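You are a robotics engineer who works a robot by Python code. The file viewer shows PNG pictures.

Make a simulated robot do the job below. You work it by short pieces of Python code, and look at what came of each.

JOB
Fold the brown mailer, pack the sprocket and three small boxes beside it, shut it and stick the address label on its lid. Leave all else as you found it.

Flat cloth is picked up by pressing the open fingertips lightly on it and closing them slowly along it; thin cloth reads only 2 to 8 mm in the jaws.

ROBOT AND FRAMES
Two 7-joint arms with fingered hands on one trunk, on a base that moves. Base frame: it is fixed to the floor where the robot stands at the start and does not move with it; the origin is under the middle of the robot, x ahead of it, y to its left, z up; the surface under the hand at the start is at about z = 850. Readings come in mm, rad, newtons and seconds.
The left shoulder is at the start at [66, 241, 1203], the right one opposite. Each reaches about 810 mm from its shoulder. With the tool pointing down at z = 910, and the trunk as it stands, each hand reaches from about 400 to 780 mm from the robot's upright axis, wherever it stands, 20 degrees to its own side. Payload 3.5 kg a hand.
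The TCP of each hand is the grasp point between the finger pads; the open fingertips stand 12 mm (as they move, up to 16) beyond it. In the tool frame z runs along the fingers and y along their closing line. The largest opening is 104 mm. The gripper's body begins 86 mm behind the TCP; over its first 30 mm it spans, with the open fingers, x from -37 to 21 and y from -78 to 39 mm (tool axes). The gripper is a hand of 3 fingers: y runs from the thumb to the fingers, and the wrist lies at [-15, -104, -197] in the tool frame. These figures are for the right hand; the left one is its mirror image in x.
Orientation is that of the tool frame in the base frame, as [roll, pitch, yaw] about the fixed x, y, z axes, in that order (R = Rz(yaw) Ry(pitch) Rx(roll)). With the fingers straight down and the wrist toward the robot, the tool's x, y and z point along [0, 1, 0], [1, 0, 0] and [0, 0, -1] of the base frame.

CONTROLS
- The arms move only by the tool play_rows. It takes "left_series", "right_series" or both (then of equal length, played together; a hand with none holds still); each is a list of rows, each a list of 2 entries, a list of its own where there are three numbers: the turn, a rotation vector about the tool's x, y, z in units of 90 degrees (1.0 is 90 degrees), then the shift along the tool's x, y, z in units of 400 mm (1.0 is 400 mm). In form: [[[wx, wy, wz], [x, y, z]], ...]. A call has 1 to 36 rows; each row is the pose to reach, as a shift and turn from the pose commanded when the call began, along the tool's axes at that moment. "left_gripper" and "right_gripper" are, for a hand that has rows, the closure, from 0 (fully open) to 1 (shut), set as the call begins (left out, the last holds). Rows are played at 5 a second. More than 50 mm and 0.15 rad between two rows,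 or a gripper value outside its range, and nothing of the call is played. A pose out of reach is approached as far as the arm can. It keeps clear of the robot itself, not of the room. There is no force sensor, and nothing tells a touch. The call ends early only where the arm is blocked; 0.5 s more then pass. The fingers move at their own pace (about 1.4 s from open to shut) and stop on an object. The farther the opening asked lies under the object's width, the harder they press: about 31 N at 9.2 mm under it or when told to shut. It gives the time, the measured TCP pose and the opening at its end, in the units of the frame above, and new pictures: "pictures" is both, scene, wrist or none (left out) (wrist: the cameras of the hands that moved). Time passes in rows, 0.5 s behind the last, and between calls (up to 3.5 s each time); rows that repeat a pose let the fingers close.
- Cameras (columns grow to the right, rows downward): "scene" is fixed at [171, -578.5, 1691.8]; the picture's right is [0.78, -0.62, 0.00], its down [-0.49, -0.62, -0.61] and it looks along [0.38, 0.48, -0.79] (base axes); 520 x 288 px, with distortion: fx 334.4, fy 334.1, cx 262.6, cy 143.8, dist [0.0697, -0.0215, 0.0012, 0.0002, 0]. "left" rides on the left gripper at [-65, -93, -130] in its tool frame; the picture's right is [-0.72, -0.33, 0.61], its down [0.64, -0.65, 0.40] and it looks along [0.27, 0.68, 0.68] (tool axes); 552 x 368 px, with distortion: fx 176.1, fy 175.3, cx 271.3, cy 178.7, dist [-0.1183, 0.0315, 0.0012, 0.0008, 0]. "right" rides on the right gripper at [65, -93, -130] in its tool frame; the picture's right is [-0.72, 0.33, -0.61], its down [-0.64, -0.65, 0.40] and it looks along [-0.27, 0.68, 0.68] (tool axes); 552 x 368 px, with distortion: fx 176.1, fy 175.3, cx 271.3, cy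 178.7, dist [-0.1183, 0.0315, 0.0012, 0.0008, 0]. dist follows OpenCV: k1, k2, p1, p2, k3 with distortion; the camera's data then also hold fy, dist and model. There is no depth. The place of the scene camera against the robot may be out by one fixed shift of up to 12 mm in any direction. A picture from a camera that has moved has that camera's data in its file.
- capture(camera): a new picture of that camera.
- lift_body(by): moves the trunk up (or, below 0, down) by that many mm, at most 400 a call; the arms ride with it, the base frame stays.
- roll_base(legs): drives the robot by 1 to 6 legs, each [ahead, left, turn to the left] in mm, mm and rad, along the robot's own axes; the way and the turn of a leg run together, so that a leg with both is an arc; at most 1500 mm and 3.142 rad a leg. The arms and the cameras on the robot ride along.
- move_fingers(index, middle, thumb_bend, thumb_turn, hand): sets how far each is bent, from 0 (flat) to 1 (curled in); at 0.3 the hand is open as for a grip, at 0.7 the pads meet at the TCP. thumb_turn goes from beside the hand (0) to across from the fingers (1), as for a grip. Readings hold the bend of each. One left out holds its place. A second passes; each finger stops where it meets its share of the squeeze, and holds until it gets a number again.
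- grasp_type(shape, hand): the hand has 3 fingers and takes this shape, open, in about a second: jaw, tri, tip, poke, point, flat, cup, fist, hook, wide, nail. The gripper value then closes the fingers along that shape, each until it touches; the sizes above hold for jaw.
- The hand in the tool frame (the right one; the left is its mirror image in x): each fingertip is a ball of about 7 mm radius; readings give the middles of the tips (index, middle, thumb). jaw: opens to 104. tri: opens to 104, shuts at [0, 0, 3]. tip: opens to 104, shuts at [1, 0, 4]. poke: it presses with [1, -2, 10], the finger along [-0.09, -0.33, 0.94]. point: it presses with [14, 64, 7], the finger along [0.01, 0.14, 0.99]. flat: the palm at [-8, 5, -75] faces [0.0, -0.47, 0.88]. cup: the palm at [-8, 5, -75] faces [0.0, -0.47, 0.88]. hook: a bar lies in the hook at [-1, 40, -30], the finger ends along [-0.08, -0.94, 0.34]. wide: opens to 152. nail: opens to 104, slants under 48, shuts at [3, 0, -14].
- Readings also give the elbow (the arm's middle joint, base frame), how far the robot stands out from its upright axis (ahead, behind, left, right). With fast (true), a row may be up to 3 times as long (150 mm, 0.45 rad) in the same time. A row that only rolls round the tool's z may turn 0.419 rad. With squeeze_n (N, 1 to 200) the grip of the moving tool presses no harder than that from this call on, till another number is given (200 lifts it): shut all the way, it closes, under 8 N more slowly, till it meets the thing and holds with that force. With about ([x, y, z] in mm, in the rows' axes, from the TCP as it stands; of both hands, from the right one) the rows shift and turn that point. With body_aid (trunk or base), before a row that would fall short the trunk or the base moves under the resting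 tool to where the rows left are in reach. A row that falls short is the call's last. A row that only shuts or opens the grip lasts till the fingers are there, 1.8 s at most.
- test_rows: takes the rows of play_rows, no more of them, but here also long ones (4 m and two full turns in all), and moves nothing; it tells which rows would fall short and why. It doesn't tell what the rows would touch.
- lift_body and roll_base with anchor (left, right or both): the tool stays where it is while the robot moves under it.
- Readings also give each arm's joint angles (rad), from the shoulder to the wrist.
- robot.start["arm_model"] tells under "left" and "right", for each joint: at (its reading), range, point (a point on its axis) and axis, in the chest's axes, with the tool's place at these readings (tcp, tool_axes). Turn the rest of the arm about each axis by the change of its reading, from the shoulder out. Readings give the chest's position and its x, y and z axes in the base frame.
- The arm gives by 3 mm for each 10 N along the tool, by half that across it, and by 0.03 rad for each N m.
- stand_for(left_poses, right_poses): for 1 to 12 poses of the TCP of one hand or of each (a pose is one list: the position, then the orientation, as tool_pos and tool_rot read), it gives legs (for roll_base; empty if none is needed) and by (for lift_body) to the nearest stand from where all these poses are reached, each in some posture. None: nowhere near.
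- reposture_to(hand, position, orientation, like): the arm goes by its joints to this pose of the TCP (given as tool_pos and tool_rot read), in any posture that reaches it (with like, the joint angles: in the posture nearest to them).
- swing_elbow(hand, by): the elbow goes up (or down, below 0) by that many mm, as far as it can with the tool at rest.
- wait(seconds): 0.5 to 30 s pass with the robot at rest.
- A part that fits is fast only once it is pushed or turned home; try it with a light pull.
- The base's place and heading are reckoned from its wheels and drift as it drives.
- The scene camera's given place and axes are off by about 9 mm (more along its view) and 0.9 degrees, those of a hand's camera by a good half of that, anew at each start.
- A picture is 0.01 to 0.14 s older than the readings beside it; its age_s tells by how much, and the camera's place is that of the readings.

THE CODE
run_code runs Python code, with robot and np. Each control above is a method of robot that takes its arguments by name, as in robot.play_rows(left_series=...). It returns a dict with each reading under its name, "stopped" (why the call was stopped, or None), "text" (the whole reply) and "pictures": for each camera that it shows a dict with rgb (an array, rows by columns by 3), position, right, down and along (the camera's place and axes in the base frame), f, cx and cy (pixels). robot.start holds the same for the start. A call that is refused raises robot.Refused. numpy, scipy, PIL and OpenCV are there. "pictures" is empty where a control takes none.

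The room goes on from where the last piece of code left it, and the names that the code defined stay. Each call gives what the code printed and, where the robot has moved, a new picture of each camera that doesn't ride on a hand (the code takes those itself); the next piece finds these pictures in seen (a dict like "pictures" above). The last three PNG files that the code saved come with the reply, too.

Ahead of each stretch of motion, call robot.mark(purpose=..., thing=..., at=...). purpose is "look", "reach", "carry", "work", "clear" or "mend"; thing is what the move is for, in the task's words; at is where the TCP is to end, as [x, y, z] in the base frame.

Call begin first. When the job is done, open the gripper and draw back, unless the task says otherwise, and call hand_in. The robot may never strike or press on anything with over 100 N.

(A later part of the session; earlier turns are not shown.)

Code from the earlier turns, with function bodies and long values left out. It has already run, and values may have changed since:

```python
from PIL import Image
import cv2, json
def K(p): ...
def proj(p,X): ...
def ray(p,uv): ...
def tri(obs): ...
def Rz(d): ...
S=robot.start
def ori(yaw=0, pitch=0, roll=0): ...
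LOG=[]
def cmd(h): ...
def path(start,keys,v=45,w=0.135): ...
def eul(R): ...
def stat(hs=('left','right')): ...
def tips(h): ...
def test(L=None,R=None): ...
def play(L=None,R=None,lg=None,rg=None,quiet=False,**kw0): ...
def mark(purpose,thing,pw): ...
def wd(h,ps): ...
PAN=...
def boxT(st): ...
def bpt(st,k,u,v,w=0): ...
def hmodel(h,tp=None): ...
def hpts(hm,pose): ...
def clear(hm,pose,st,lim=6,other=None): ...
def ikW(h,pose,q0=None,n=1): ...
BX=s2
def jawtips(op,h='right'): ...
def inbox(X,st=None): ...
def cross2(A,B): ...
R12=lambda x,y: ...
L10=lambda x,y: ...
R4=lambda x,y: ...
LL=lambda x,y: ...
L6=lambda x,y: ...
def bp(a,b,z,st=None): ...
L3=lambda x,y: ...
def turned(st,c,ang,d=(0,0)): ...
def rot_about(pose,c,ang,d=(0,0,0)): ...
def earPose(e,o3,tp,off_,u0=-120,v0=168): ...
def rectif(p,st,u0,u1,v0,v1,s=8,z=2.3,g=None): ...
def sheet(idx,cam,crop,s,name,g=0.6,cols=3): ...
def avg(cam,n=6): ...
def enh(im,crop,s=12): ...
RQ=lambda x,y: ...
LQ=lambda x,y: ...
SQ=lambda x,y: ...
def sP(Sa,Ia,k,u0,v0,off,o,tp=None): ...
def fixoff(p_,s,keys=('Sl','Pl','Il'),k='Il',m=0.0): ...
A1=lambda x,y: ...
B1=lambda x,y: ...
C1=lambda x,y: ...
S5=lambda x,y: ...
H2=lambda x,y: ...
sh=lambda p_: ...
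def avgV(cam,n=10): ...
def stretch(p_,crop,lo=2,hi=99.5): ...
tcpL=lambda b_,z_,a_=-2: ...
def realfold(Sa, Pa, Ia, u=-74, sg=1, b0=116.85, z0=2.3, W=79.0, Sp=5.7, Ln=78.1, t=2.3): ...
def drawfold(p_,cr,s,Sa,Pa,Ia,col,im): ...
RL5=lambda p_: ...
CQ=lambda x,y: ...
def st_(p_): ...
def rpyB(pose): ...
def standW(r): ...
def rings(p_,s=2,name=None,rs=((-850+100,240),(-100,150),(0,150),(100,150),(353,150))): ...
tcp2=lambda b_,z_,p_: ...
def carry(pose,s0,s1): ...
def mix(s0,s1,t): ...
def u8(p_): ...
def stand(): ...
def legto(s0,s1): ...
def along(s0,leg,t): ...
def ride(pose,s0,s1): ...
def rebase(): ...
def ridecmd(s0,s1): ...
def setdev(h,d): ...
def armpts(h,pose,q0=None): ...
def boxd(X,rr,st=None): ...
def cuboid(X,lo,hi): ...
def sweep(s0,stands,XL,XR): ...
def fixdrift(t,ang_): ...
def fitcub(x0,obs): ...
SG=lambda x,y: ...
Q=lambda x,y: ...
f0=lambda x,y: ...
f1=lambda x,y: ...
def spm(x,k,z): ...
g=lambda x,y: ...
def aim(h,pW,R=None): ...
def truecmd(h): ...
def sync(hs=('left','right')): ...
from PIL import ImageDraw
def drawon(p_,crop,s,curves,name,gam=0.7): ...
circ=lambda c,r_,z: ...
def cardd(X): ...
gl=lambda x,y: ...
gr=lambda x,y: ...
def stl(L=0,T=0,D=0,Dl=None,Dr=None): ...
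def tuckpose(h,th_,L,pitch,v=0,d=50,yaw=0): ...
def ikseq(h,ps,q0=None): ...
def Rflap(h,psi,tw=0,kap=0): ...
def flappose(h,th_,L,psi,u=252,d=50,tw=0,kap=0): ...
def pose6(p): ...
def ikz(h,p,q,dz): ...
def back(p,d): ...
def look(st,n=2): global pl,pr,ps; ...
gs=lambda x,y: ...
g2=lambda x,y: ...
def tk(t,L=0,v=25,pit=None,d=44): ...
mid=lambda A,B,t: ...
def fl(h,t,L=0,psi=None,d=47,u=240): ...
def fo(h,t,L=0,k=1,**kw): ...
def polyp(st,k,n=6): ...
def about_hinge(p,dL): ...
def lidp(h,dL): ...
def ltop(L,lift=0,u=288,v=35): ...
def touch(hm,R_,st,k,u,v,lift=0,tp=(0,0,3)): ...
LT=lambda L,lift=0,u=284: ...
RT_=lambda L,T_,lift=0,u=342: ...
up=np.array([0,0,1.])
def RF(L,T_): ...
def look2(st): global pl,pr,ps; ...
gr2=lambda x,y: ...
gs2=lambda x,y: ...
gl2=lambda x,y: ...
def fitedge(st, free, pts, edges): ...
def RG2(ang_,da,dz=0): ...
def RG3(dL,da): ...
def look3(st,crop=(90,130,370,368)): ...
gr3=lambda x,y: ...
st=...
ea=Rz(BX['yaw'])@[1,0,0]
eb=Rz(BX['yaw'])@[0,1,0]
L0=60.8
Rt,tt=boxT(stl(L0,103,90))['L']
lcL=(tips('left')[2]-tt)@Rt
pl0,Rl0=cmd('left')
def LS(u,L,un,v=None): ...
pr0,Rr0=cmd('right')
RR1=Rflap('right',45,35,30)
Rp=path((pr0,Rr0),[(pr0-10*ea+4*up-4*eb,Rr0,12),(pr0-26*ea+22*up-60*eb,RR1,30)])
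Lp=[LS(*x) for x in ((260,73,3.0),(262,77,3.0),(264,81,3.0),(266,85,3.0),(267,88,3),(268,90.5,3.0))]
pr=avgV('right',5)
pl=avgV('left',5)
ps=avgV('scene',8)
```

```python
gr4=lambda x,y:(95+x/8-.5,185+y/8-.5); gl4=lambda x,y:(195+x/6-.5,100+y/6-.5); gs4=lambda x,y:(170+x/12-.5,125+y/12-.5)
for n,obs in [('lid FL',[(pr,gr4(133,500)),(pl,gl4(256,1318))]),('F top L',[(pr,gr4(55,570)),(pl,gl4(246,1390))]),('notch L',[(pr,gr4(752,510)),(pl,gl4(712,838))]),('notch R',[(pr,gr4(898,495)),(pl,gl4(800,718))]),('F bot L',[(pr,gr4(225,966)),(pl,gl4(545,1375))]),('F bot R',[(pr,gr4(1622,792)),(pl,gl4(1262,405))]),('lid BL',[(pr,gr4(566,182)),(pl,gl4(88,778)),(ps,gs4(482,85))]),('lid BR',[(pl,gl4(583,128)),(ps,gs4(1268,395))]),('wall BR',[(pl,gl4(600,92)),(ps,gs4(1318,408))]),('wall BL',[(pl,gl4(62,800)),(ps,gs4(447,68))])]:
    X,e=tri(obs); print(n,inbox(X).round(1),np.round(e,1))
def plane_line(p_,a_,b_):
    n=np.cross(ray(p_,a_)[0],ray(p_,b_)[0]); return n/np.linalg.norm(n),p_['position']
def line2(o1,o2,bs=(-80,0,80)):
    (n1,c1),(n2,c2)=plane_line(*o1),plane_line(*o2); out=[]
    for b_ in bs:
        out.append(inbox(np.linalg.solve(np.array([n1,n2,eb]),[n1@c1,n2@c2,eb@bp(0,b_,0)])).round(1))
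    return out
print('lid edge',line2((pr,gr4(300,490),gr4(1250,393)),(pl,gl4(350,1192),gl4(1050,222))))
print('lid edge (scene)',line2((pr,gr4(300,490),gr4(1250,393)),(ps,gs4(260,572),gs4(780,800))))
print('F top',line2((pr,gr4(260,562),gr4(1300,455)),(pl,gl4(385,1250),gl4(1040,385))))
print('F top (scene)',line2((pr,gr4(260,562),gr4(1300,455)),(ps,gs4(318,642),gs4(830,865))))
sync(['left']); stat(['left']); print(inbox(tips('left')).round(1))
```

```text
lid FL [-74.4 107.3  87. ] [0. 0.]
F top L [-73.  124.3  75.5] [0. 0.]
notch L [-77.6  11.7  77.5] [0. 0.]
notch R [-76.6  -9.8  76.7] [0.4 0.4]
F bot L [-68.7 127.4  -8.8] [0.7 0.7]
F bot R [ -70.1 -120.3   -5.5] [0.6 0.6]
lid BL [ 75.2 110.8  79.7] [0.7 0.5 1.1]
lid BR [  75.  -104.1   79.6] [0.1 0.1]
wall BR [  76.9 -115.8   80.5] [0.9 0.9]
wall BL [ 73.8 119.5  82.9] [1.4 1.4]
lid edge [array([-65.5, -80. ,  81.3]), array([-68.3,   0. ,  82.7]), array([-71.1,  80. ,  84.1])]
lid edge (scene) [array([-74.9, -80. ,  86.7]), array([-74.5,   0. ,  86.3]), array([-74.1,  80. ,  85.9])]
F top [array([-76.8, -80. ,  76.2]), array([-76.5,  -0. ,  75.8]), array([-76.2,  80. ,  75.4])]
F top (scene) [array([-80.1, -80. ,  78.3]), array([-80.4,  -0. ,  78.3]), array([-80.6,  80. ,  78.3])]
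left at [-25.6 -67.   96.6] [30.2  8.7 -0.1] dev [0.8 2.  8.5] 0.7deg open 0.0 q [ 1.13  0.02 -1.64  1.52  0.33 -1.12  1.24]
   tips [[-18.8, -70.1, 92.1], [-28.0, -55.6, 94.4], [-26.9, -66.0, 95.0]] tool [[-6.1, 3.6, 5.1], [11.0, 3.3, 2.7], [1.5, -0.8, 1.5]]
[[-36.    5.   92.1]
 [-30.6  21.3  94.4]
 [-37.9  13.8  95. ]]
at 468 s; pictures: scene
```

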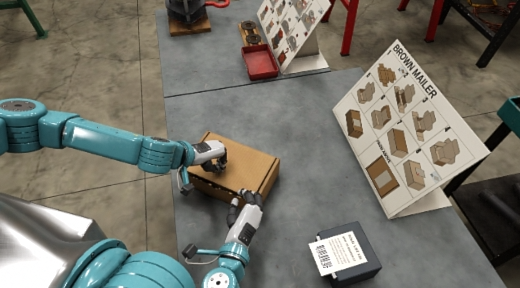

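```python
LL=[l for l in LOG if len(l)>3]
for i in range(len(LL)-22,len(LL)):
    l=LL[i]; print(i,round(l[1]['clock']),inbox(l[3]['right']['position']).round(),inbox(l[3]['left']['position']).round())
```

```text
160 391 [-141. -176.  286.] [-129.  -20.  268.]
161 392 [-141. -176.  286.] [-125.  -20.  217.]
162 394 [-140. -176.  286.] [-112.  -23.  123.]
163 399 [-140. -175.  286.] [-122.  172.  282.]
164 399 [-140. -175.  286.] [-122.  172.  282.]
165 401 [ -92. -134.  254.] [-78. 136. 250.]
166 404 [-109.  -92.  254.] [-100.   95.  249.]
167 406 [-121.  -47.  253.] [-114.   53.  253.]
168 408 [-150.  -42.  233.] [-142.   50.  232.]
169 409 [-168.  -39.  201.] [-161.   50.  200.]
170 415 [-170.  -38.  200.] [-99.  -8. 331.]
171 415 [-170.  -38.  200.] [-99.  -8. 331.]
172 419 [-227. -101.  215.] [-114.    1.  318.]
173 421 [-253.    6.  249.] [-139.    3.  294.]
174 424 [-237.    5.  217.] [-140.    3.  294.]
175 435 [-237.    5.  217.] [-53.  -6. 211.]
176 441 [-229.    5.  219.] [-53.  -6. 211.]
177 441 [-228.    5.  219.] [-53.  -6. 211.]
178 452 [-237.    4.  188.] [-53.  -6. 211.]
179 458 [-243.    3.  160.] [-54.  -5. 210.]
180 464 [-246.    5.  149.] [-145.   -6.  236.]
181 466 [-266.  -76.  197.] [-164.   -4.  211.]
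at 468 s; pictures: none, as the robot has not moved
```

```python
def boxview(p_,st,z,rng=(-90,90,-125,125),s=4,gam=.5):
    a0,a1,b0,b1=rng; A,B=np.meshgrid(np.arange(a1,a0,-1/s),np.arange(b1,b0,-1/s),indexing='ij')
    X=np.c_[A.ravel(),B.ravel(),0*A.ravel()]@Rz(st['yaw']).T+[st['a'],st['b'],z]; uv=proj(p_,X).astype(np.float32).reshape(*A.shape,2)
    im=cv2.remap(np.asarray(p_['rgb'],np.float32),uv[...,0],uv[...,1],cv2.INTER_CUBIC); im=np.clip(255*(np.clip(im,0,255)/255)**gam,0,255).astype(np.uint8)
    I=Image.fromarray(im); d=ImageDraw.Draw(I)
    for b_ in (-108.9,-106.7,106.7,108.9): d.line([((b1-b_)*s,0),((b1-b_)*s,I.height)],fill='cyan' if abs(b_)>108 else 'red')
    for a_ in (-75.4,-73.2,0,75.4): d.line([(0,(a1-a_)*s),(I.width,(a1-a_)*s)],fill='cyan' if a_ else 'yellow')
    return I
import cv2
st0=dict(BX,a=6,b=-54,yaw=48)
def two(i1,i2,name):
    I=Image.new('RGB',(i1.width+i2.width,i1.height)); I.paste(i1,(0,0)); I.paste(i2,(i1.width,0)); I.save(name)
two(boxview(LL[168][3]['left'],st0,13.2,(-90,90,0,125),6),boxview(LL[168][3]['right'],st0,16,(-90,90,-125,0),6),'a.png')
two(boxview(LL[164][3]['scene'],st0,13.2,(-90,90,0,125),6,.7),boxview(LL[164][3]['scene'],st0,16,(-90,90,-125,0),6,.7),'b.png')
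two(boxview(LL[168][3]['left'],st0,2.2,(-90,90,0,125),6),boxview(LL[168][3]['right'],st0,2.2,(-90,90,-125,0),6),'c.png')
```

```text
at 468 s; pictures: a.png, b.png, c.png
```

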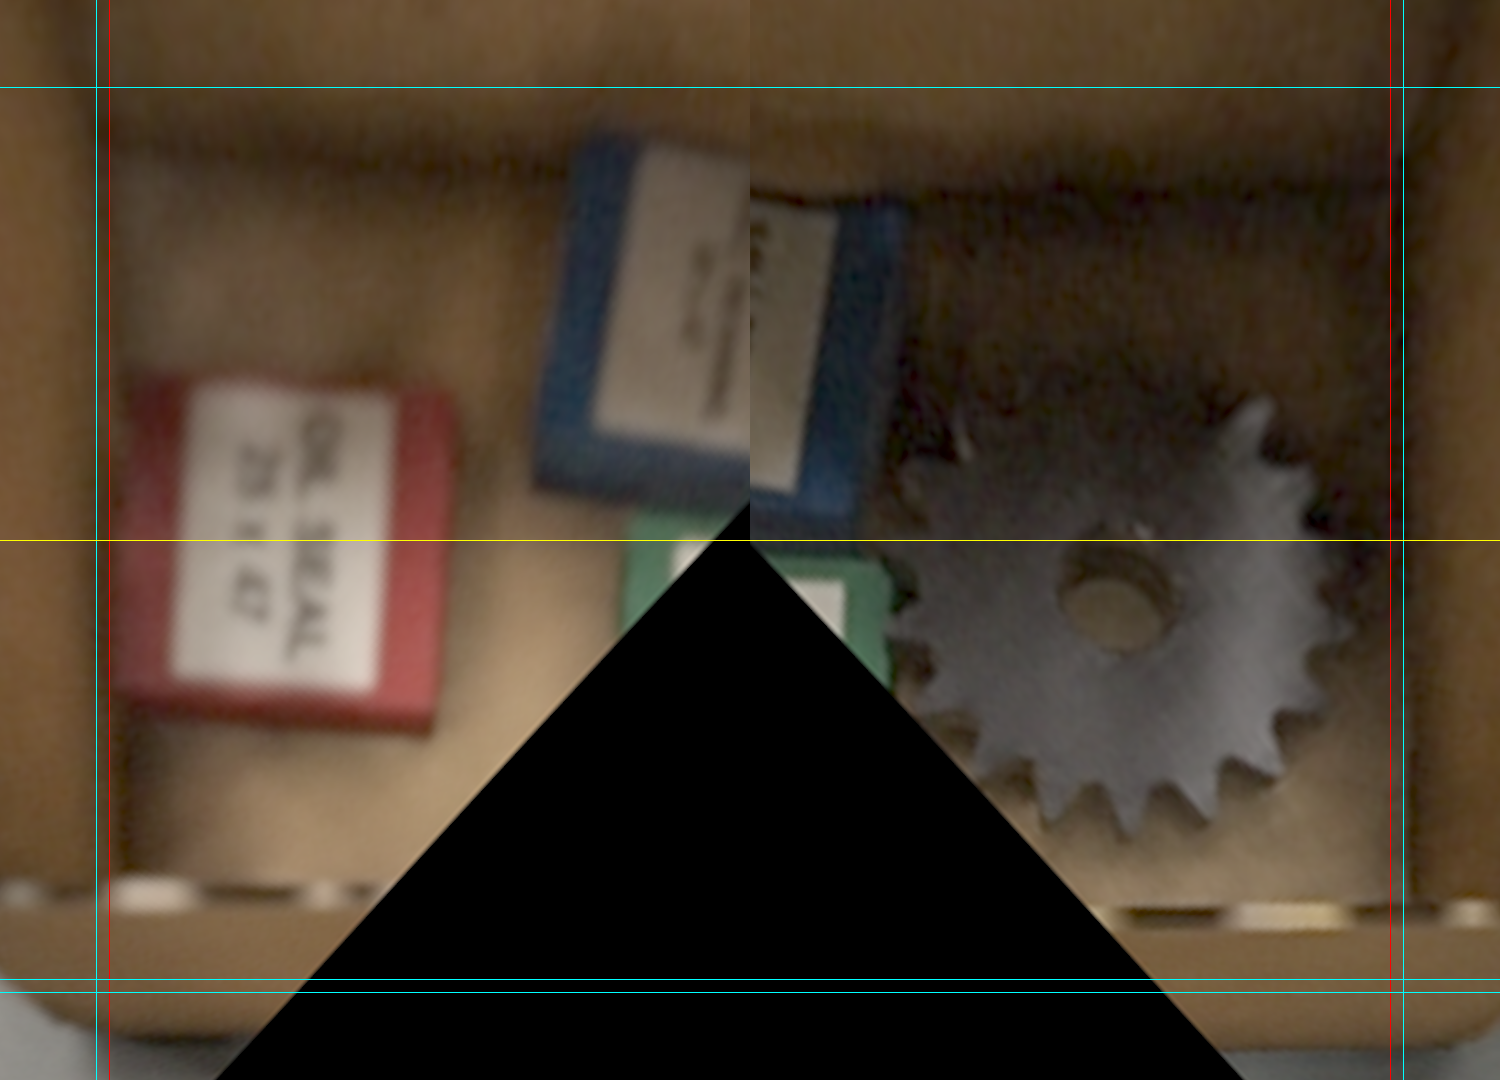

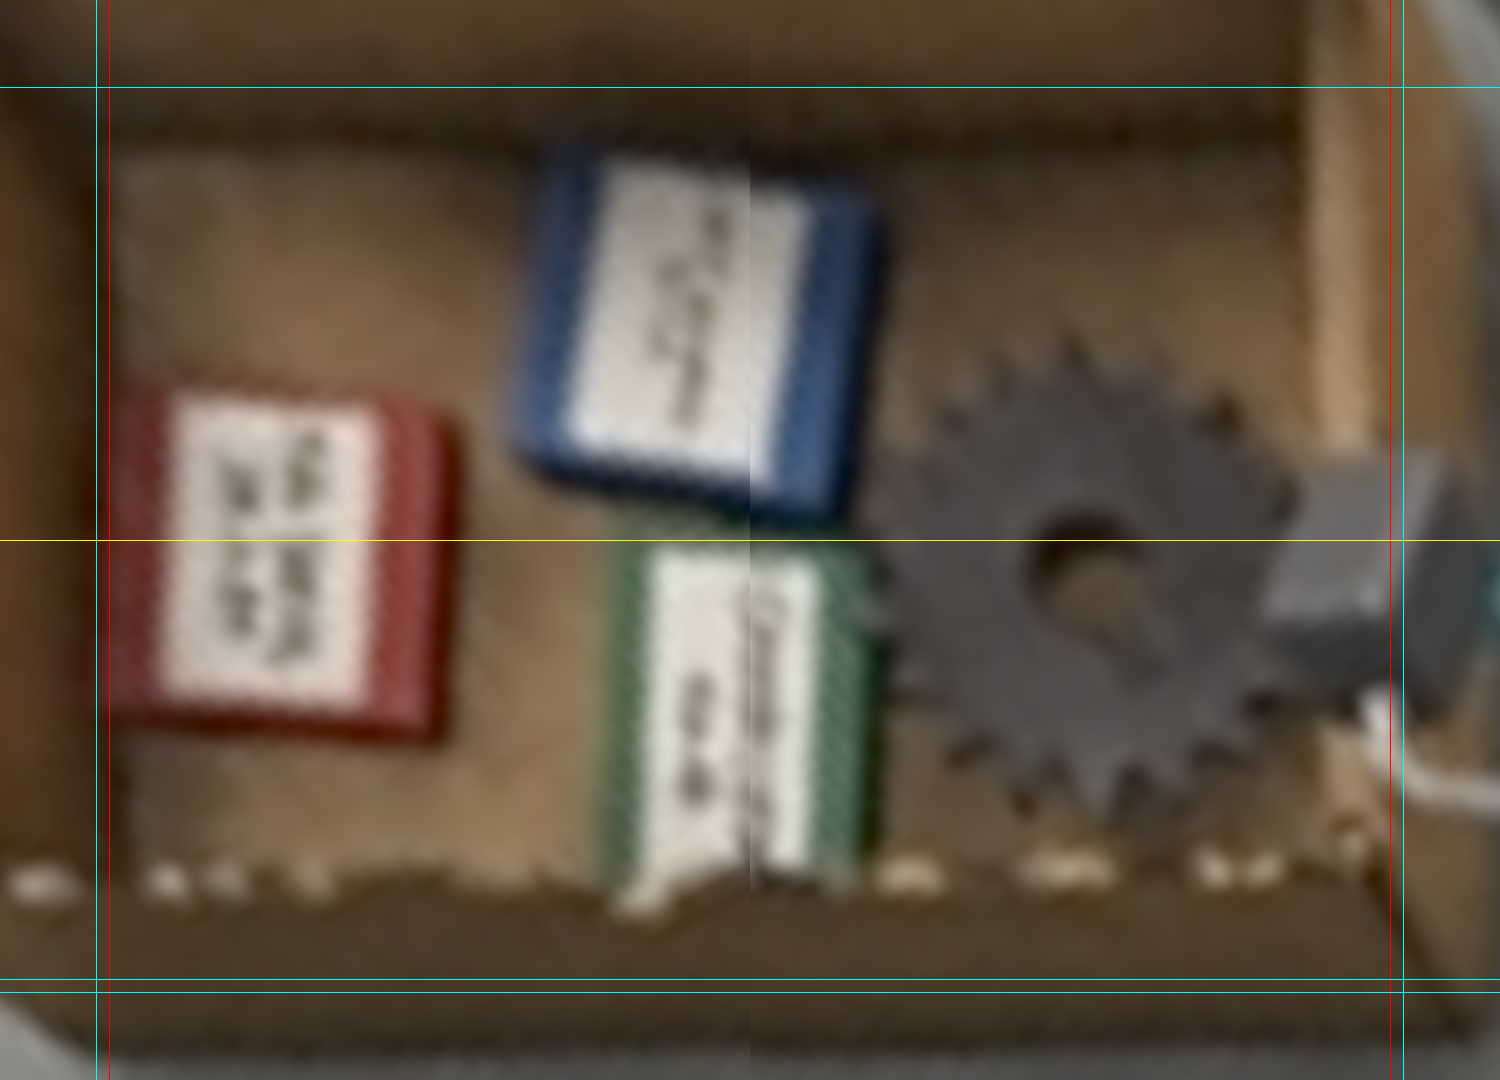

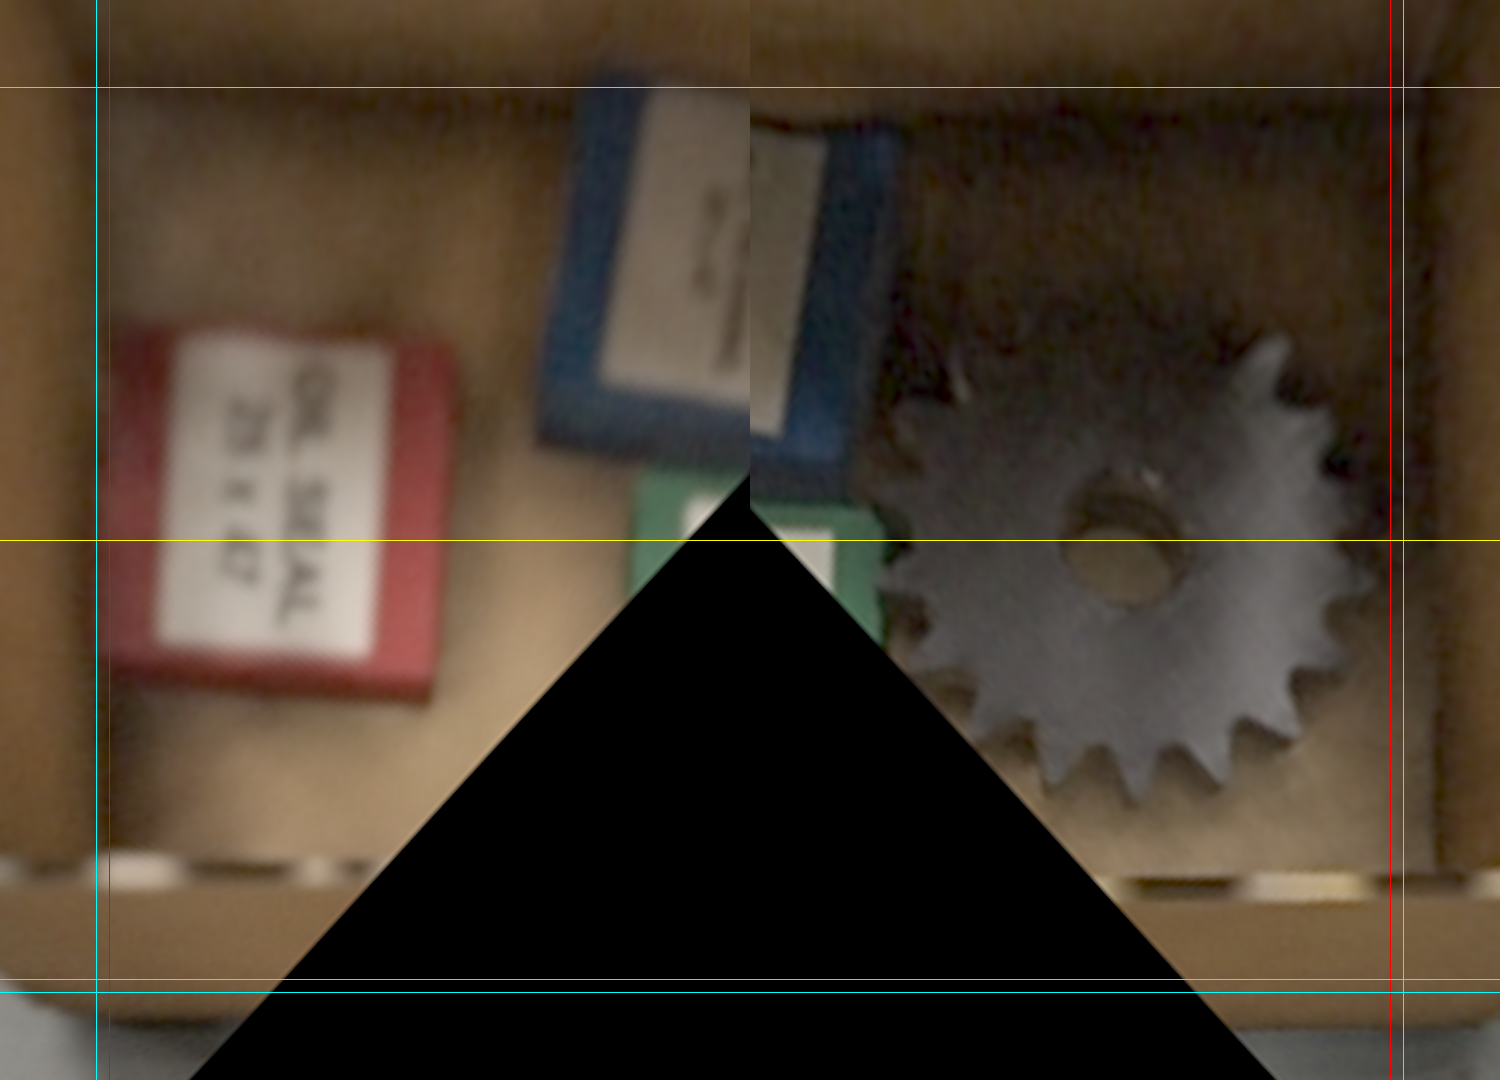

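```python
sync(); Rq=Rz(BX['yaw']); RTap=Rq@ori(0,0,20); stc=stl(88,88,90)
hr=hmodel('right',jawtips(20))
DISPc=((140,-405,0),(302,-262,73))
pS0=(bp(-12,-255,36),RTap)
pr0,Rr0=cmd('right')
Rp=path((pr0,Rr0),[(bp(-70,-150,140),mid(Rr0,RTap,.4),40),(bp(-25,-215,105),mid(Rr0,RTap,.85),40),pS0+(35,)],w=0.145)
qr=np.array(S['right_joint angles'])
for r_ in Rp+[(bp(-12,b_,36),RTap) for b_ in (-175,-136,-133)]:
    _,qr,el=ikW('right',r_,qr); X=hpts(hr,r_); print(inbox(r_[0]).round(),wd('right',[r_]),qr.round(1),round((cuboid(X,*DISPc)-hr[2]).min()),clear(hr,r_,stc,lim=8))
pl0,Rl0=cmd('left'); Lp=path((pl0,Rl0),[(pl0+9*up,Rl0,5),(pl0+45*up,Rl0,18)])
test(L=Lp,R=Rp)
```

```text
[ -91. -105.  128.] [304] [-0.5  0.9 -0.3  2.2 -1.  -0.6  2.4] 114 {}
[ -80. -128.  134.] [295] [-0.5  1.1 -0.3  2.3 -0.8 -0.6  2.4] 109 {}
[ -70. -150.  140.] [293] [-0.5  1.3 -0.2  2.3 -0.6 -0.6  2.4] 98 {}
[ -55. -172.  128.] [312] [-0.4  1.4 -0.3  2.2 -0.4 -0.5  2.3] 81 {}
[ -40. -193.  117.] [337] [-0.2  1.5 -0.4  2.1 -0.1 -0.4  2. ] 59 {}
[ -25. -215.  105.] [364] [ 0.1  1.5 -0.7  2.   0.4 -0.4  1.5] 46 {}
[ -21. -228.   82.] [386] [ 0.2  1.4 -0.8  1.9  0.6 -0.3  1.3] 27 {}
[ -16. -242.   59.] [409] [ 0.3  1.4 -0.9  1.8  0.8 -0.3  1.1] 14 {}
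[ -12. -255.   36.] [431] [ 0.4  1.3 -1.   1.7  1.  -0.3  0.9] 3 {}
[ -12. -175.   36.] [404] [ 0.4  1.2 -0.9  1.8  0.6 -0.5  1.2] 53 {}
[ -12. -136.   36.] [396] [ 0.4  1.1 -0.8  1.8  0.5 -0.6  1.2] 63 {'idxTip-EFr': 7, 'idx-EBr': 5, 'idxTip-EBr': 5, 'idx-Sr': 3, 'idxTip-Sr': 2, 'thbTip-Sr': 8}
[ -12. -133.   36.] [396] [ 0.4  1.1 -0.8  1.9  0.5 -0.7  1.2] 64 {'idxTip-EFr': 6, 'thb-EFr': 6, 'thbTip-EFr': 5, 'idx-EBr': 2, 'idxTip-EBr': 2, 'idx-Sr': 0, 'idxTip-Sr': -1, 'thb-Sr': 6, 'thbTip-Sr': 5, 'idx-Pr': 8, 'idx-Ir': 8, 'idxTip-Ir': 7}
9 rows: every row is in reach
left fingertips at the last pose, as now bent (base frame): [[398.0, -125.0, 979.0], [395.0, -108.0, 980.0], [392.0, -118.0, 982.0]]
right fingertips at the last pose, as now bent (base frame): [[545.0, -336.0, 887.0], [554.0, -351.0, 881.0], [521.0, -357.0, 885.0]]
at 468 s; pictures: scene
```

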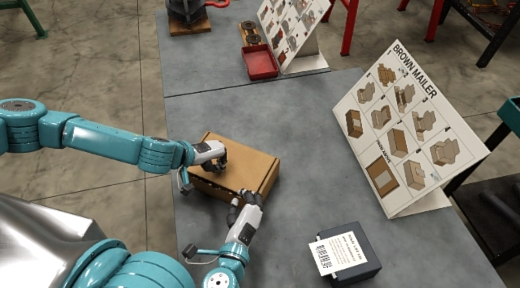

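```python
import inspect, time
print(BX)
stat()
print(len(Lp), len(Rp))
```

```text
{'a': 7.9, 'b': -45.5, 'yaw': 50.5, 'z': 0, 'tilt': 0, 'roll': 0, 'B': 91.0, 'L': 0.2, 'Dr': 0, 'EBr': 89.7, 'F': 86.1, 'EFr': 86.8, 'Sr': 89.1, 'Pr': 88, 'Ir': 92, 'EBl': 90, 'EFl': 90, 'Dl': -0.2, 'Sl': 90, 'Pl': 90, 'Il': 90}
left at [-25.6 -67.   96.6] [30.2  8.7 -0.1] dev [0.8 2.  8.5] 0.7deg open 0.0 q [ 1.13  0.02 -1.64  1.52  0.33 -1.12  1.24]
   tips [[-18.8, -70.1, 92.1], [-28.0, -55.6, 94.4], [-26.9, -66.0, 95.0]] tool [[-6.1, 3.6, 5.1], [11.0, 3.3, 2.7], [1.5, -0.8, 1.5]]
right at [   6.4 -181.8  126.2] [53.8 42.3 47.8] dev [-0.9 -5.3  4. ] 0.2deg open 10.5 q [-0.51  0.73 -0.41  2.21 -1.32 -0.67  2.59]
   tips [[5.7, -178.1, 132.4], [18.8, -183.7, 121.6], [13.5, -184.1, 131.1]] tool [[6.5, 3.3, 0.2], [-10.9, 7.7, 0.1], [-1.1, 7.4, -4.7]]
4 9
at 468 s; pictures: none, as the robot has not moved
```

```python
look(stl(87.8,90,90))
ps0=ps; pl0=pl; pr0=pr
print([ (np.round(p,1), eul(R)) for p,R in Lp]); print([ (np.round(p,1), eul(R)) for p,R in Rp])
print(PAN.keys())
for k in PAN: print(k, PAN[k])
```

```text
[(array([-26.4, -68.9,  92.6]), array([30.,  8., -0.])), (array([-26.4, -68.9,  97.1]), array([30.,  8., -0.])), (array([-26.4, -68.9, 115.1]), array([30.,  8., -0.])), (array([-26.4, -68.9, 133.1]), array([30.,  8., -0.]))]
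[(array([  31.3, -182.6,  128.1]), array([51.4, 35.2, 44.3])), (array([  55.2, -188.8,  134.1]), array([50. , 28.9, 40.6])), (array([  79.1, -194.9,  140. ]), array([49.1, 23.1, 36.9])), (array([ 105.4, -197.1,  128.3]), array([48.7, 17. , 32.7])), (array([ 131.6, -199.3,  116.7]), array([48.8, 11.2, 28.4])), (array([ 157.9, -201.5,  105. ]), array([49.5,  5.5, 24.2])), (array([ 170.9, -206.7,   82. ]), array([49.8,  3.7, 22.8])), (array([ 184. , -211.8,   59. ]), array([50.1,  1.8, 21.4])), (array([ 197., -217.,   36.]), array([50.5,  0. , 20. ]))]
dict_keys(['base', 'F', 'B', 'L', 'T', 'EFl', 'EBl', 'Dl', 'Sl', 'Pl', 'Il', 'EFr', 'EBr', 'Dr', 'Sr', 'Pr', 'Ir'])
base (None, None, None, [(-76.5, -118), (-76.5, 118), (76.5, 118), (76.5, -118)])
F ('base', (-76.5, 0), (0, 1), [(-76.5, -115.8), (-76.5, 115.8), (-154.6, 115.8), (-154.6, -115.8)])
B ('base', (76.5, 0), (0, -1), [(76.5, -115.8), (76.5, 115.8), (155, 115.8), (155, -115.8)])
L ('B', (155, 0), (0, -1), [(155, -107), (155, 107), (302, 107), (302, -107)])
T ('L', (302, 0), (0, -1), [(302, -103), (302, 103), (360, 101), (371, 95), (375, 83), (375, -83), (371, -95), (360, -101)])
EFl ('F', (0, 115.5), (1, 0), [(-79, 115.5), (-79, 187), (-138, 187), (-149, 165), (-152, 115.5)])
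EBl ('B', (0, 115.5), (1, 0), [(79, 115.5), (79, 187), (138, 187), (149, 165), (152, 115.5)])
Dl ('L', (0, 107), (1, 0), [(155.5, 107), (158, 122), (170, 143), (190, 161), (220, 177), (273, 177), (297, 107)])
Sl ('base', (0, 118), (1, 0), [(-77.5, 118), (77.5, 118), (77.5, 197), (-77.5, 197)])
Pl ('Sl', (0, 197), (1, 0), [(-74, 197), (74, 197), (74, 205), (-74, 205)])
Il ('Pl', (0, 205), (1, 0), [(-74, 205), (74, 205), (70.5, 280.3), (55, 280.3), (53, 283), (27, 283), (25, 280.3), (-25, 280.3), (-27, 283), (-53, 283), (-55, 280.3), (-70.5, 280.3)])
EFr ('F', (0, -115.5), (-1, 0), [(-79, -115.5), (-79, -187), (-138, -187), (-149, -165), (-152, -115.5)])
EBr ('B', (0, -115.5), (-1, 0), [(79, -115.5), (79, -187), (138, -187), (149, -165), (152, -115.5)])
Dr ('L', (0, -107), (-1, 0), [(155.5, -107), (158, -122), (170, -143), (190, -161), (220, -177), (273, -177), (297, -107)])
Sr ('base', (0, -118), (-1, 0), [(-77.5, -118), (77.5, -118), (77.5, -197), (-77.5, -197)])
Pr ('Sr', (0, -197), (-1, 0), [(-74, -197), (74, -197), (74, -205), (-74, -205)])
Ir ('Pr', (0, -205), (-1, 0), [(-74, -205), (74, -205), (70.5, -280.3), (55, -280.3), (53, -283), (27, -283), (25, -280.3), (-25, -280.3), (-27, -283), (-53, -283), (-55, -280.3), (-70.5, -280.3)])
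at 468 s; pictures: l.png, r.png, s.png
```

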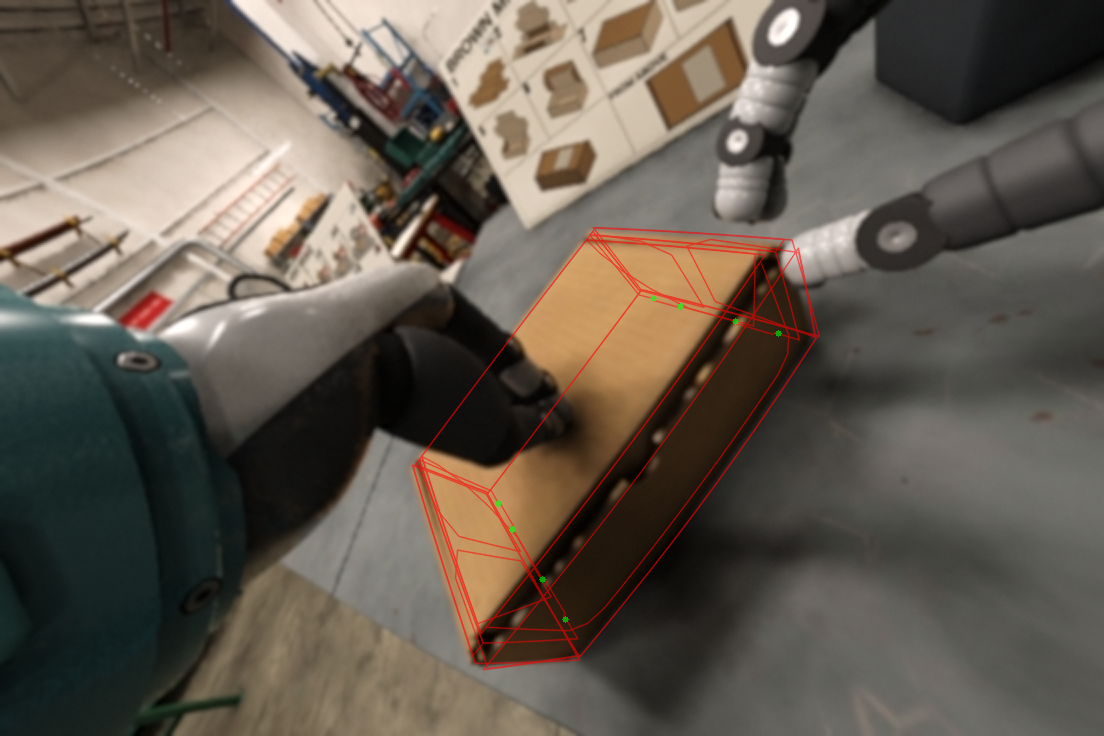

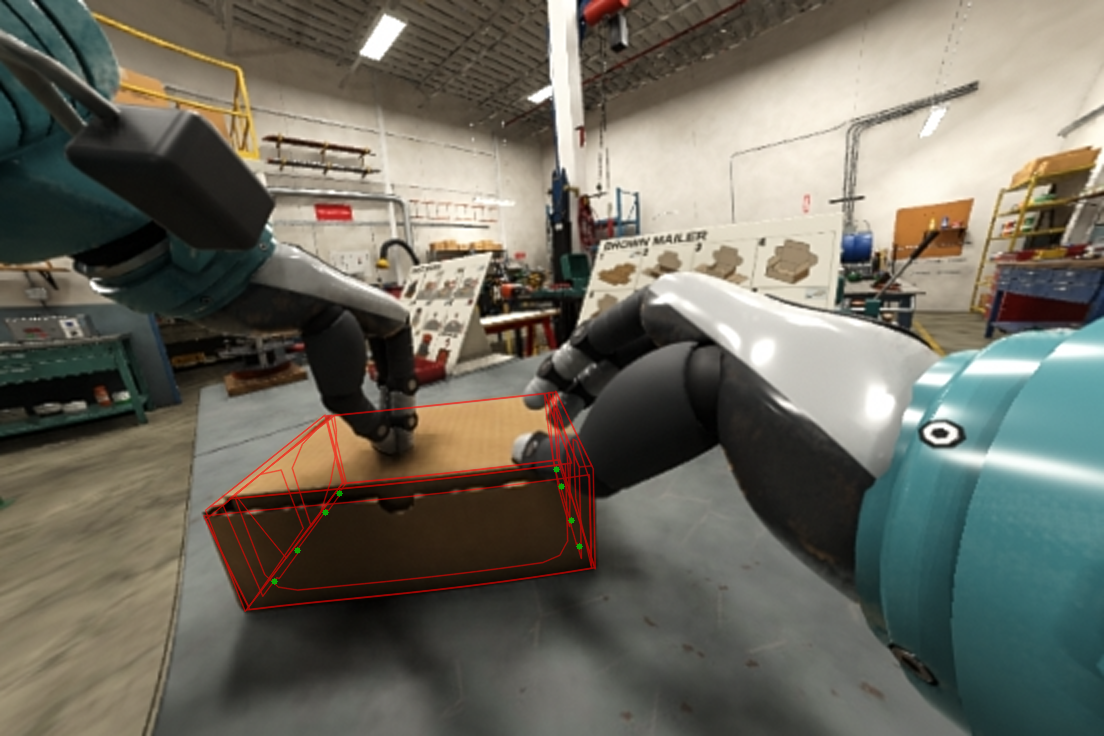

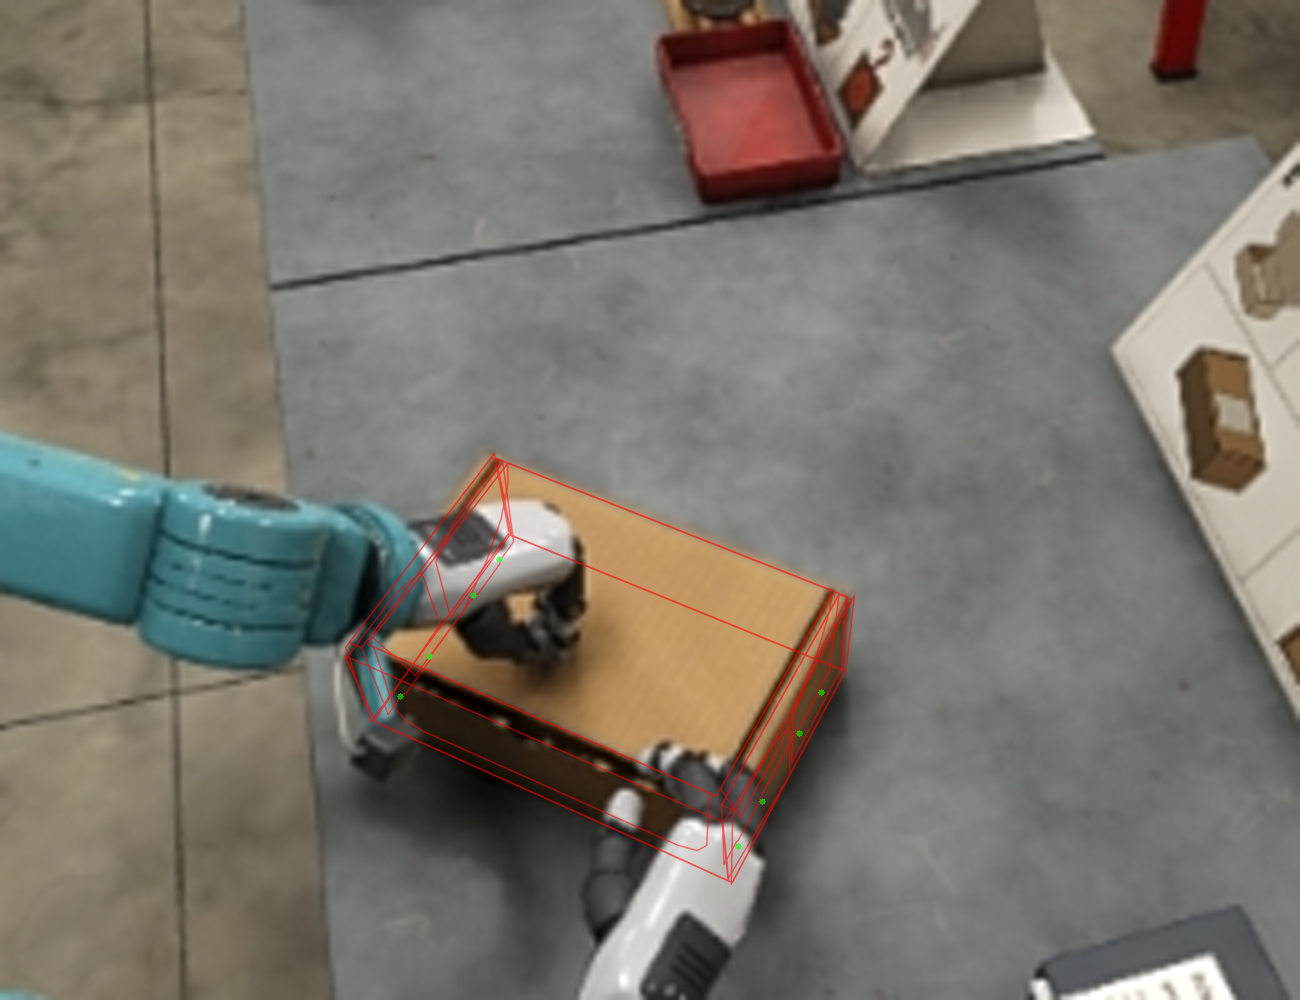

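```python
sync()
mark('clear','brown mailer lid',Lp[-1][0])
play(L=Lp)
look(stl(87.8,90,90))
drawon(pr,(90,180,320,320),5,[(polyp(stl(87.8,90,90),'L'),'red')],'r.png')
drawon(pr,(90,180,320,320),5,[],'l.png')
```

```text
left at [-26.1 -70.3 133.7] [30.2  8.  -0.1] dev [ 0.3 -1.3  0.6] 0.2deg open 0.0 q [ 1.18  0.02 -1.59  1.6   0.4  -1.2   1.2 ]
   tips [[-19.4, -73.4, 129.2], [-29.7, -59.3, 131.4], [-27.3, -70.5, 132.6]] tool [[-6.1, 3.6, 5.1], [11.3, 2.1, 2.6], [0.4, -1.3, 0.9]]
at 470 s; pictures: scene, s.png, r.png, l.png
```

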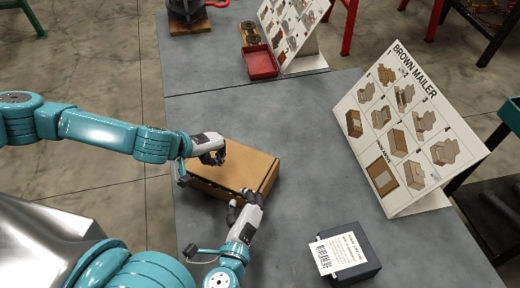

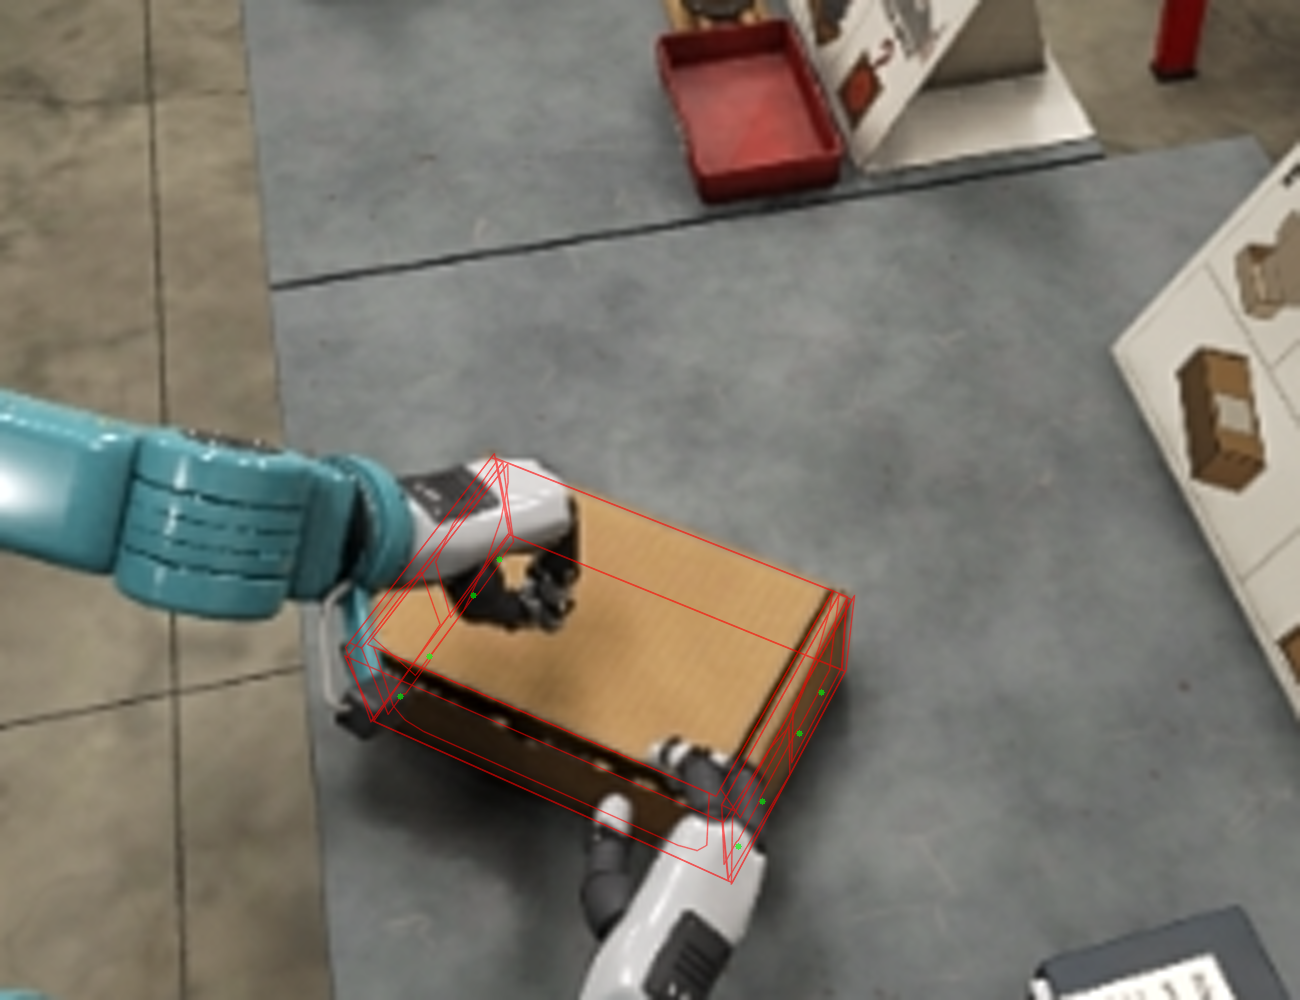

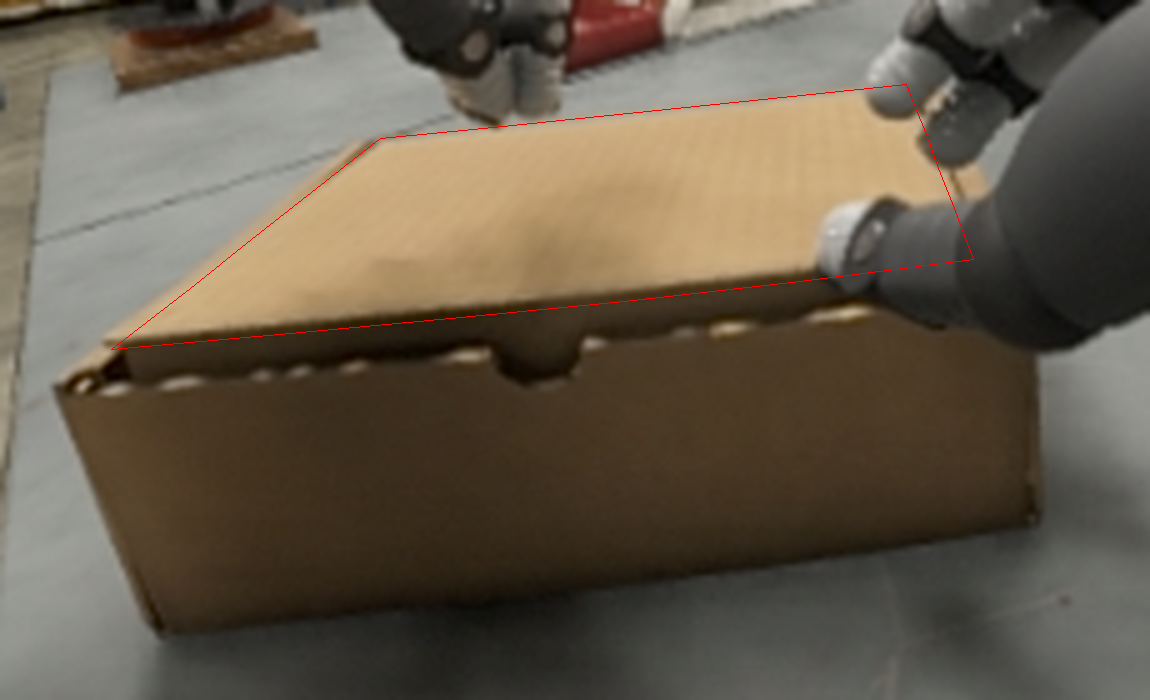

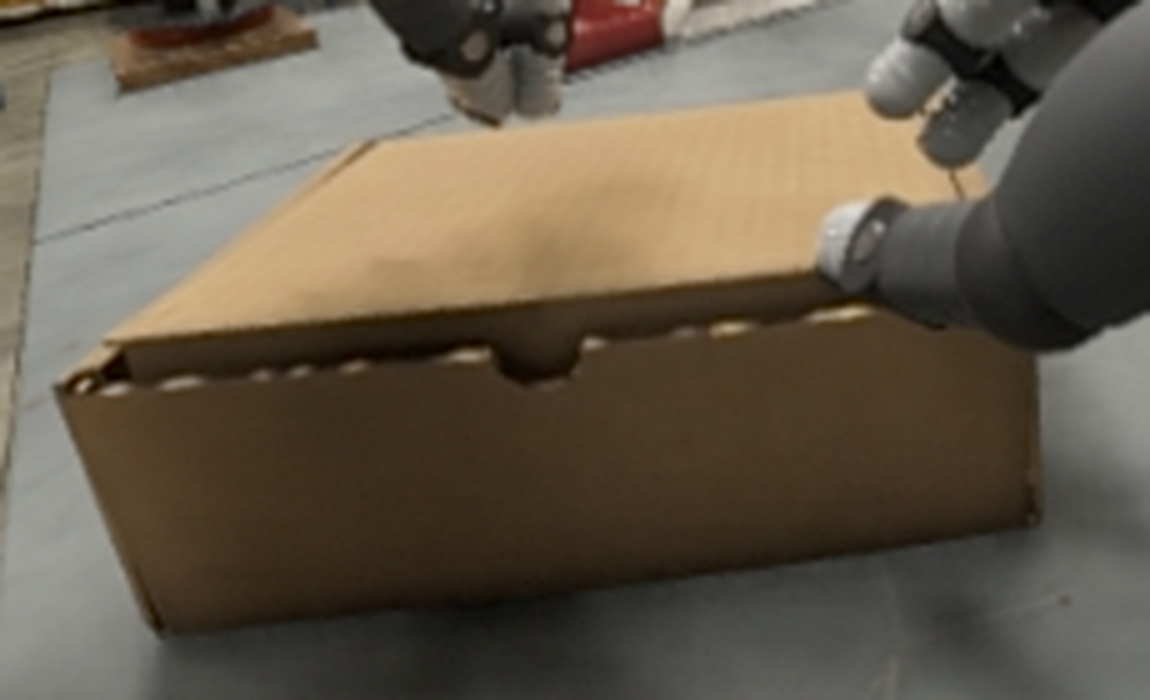

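```python
def crop_(p_,crop,s,gam=.6):
    a_=np.clip(255*(np.asarray(p_['rgb'],float)/255)**gam,0,255).astype(np.uint8)
    return Image.fromarray(a_).crop(crop).resize((int((crop[2]-crop[0])*s),int((crop[3]-crop[1])*s)),Image.BICUBIC)
pr=avgV('right',6); pl=avgV('left',6); ps=avgV('scene',6)
A=crop_(pr0,(95,225,215,275),12); B=crop_(pr,(95,225,215,275),12)
im=Image.new('RGB',(A.width,A.height*2)); im.paste(A,(0,0)); im.paste(B,(0,A.height)); im.save('a.png')
for x in (130,150,170,190,220,240):
    print(x, np.round(np.asarray(pr0['rgb'],float)[228:262,x,0]).astype(int).tolist()); print(x, np.round(np.asarray(pr['rgb'],float)[228:262,x,0]).astype(int).tolist())
drawon(pl,(200,90,430,350),5,[(polyp(stl(87.8,90,90),'L'),'red'),(polyp(stl(87.8,90,90),'F'),'cyan')],'l.png')
drawon(ps,(170,120,300,220),10,[],'s.png')
```

```text
130 [146, 144, 142, 144, 158, 176, 186, 194, 204, 209, 206, 208, 204, 204, 201, 198, 193, 183, 130, 53, 34, 34, 32, 29, 27, 26, 51, 100, 68, 46, 48, 48, 48, 48]
130 [138, 136, 134, 136, 152, 169, 182, 195, 198, 198, 195, 198, 195, 194, 194, 192, 186, 170, 79, 35, 35, 34, 32, 30, 25, 23, 22, 42, 63, 50, 45, 45, 46, 46]
150 [199, 199, 200, 202, 201, 200, 196, 196, 193, 186, 178, 172, 171, 167, 157, 144, 102, 50, 28, 27, 25, 22, 16, 14, 45, 90, 60, 37, 37, 36, 36, 36, 36, 36]
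150 [191, 191, 194, 194, 194, 191, 190, 190, 187, 182, 171, 165, 163, 156, 148, 136, 80, 38, 31, 28, 28, 25, 21, 15, 18, 53, 79, 47, 37, 37, 37, 36, 35, 35]
170 [192, 190, 186, 174, 160, 156, 154, 150, 146, 140, 136, 130, 120, 110, 83, 40, 21, 20, 20, 16, 12, 6, 8, 18, 30, 36, 38, 36, 36, 36, 36, 35, 36, 38]
170 [188, 189, 187, 178, 158, 154, 156, 154, 152, 149, 146, 140, 130, 116, 74, 30, 20, 21, 21, 19, 14, 9, 6, 10, 22, 32, 35, 36, 36, 36, 35, 35, 35, 35]
190 [41, 42, 48, 55, 62, 66, 72, 76, 82, 87, 85, 86, 72, 40, 30, 29, 28, 26, 25, 20, 16, 13, 9, 10, 14, 26, 38, 44, 42, 42, 41, 40, 40, 40]
190 [163, 160, 158, 155, 152, 148, 147, 146, 148, 150, 147, 138, 95, 39, 26, 27, 28, 26, 25, 22, 18, 14, 11, 8, 8, 9, 13, 30, 40, 38, 39, 38, 38, 38]
220 [172, 173, 171, 168, 166, 164, 162, 156, 148, 127, 60, 41, 43, 42, 36, 31, 26, 22, 24, 44, 52, 52, 51, 50, 50, 50, 48, 50, 50, 49, 50, 50, 51, 51]
220 [177, 177, 176, 174, 172, 172, 167, 158, 139, 92, 48, 41, 42, 40, 36, 31, 26, 24, 22, 34, 48, 49, 48, 47, 47, 46, 46, 46, 47, 46, 48, 47, 48, 47]
240 [196, 196, 196, 198, 198, 192, 180, 114, 54, 42, 41, 37, 32, 28, 27, 56, 98, 71, 54, 54, 53, 52, 50, 50, 50, 50, 51, 50, 52, 50, 50, 50, 50, 50]
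240 [191, 192, 193, 194, 192, 185, 149, 81, 44, 40, 41, 39, 34, 29, 24, 26, 47, 65, 55, 52, 50, 50, 48, 48, 47, 47, 48, 48, 48, 47, 47, 48, 47, 48]
at 470 s; pictures: a.png, l.png, s.png
```

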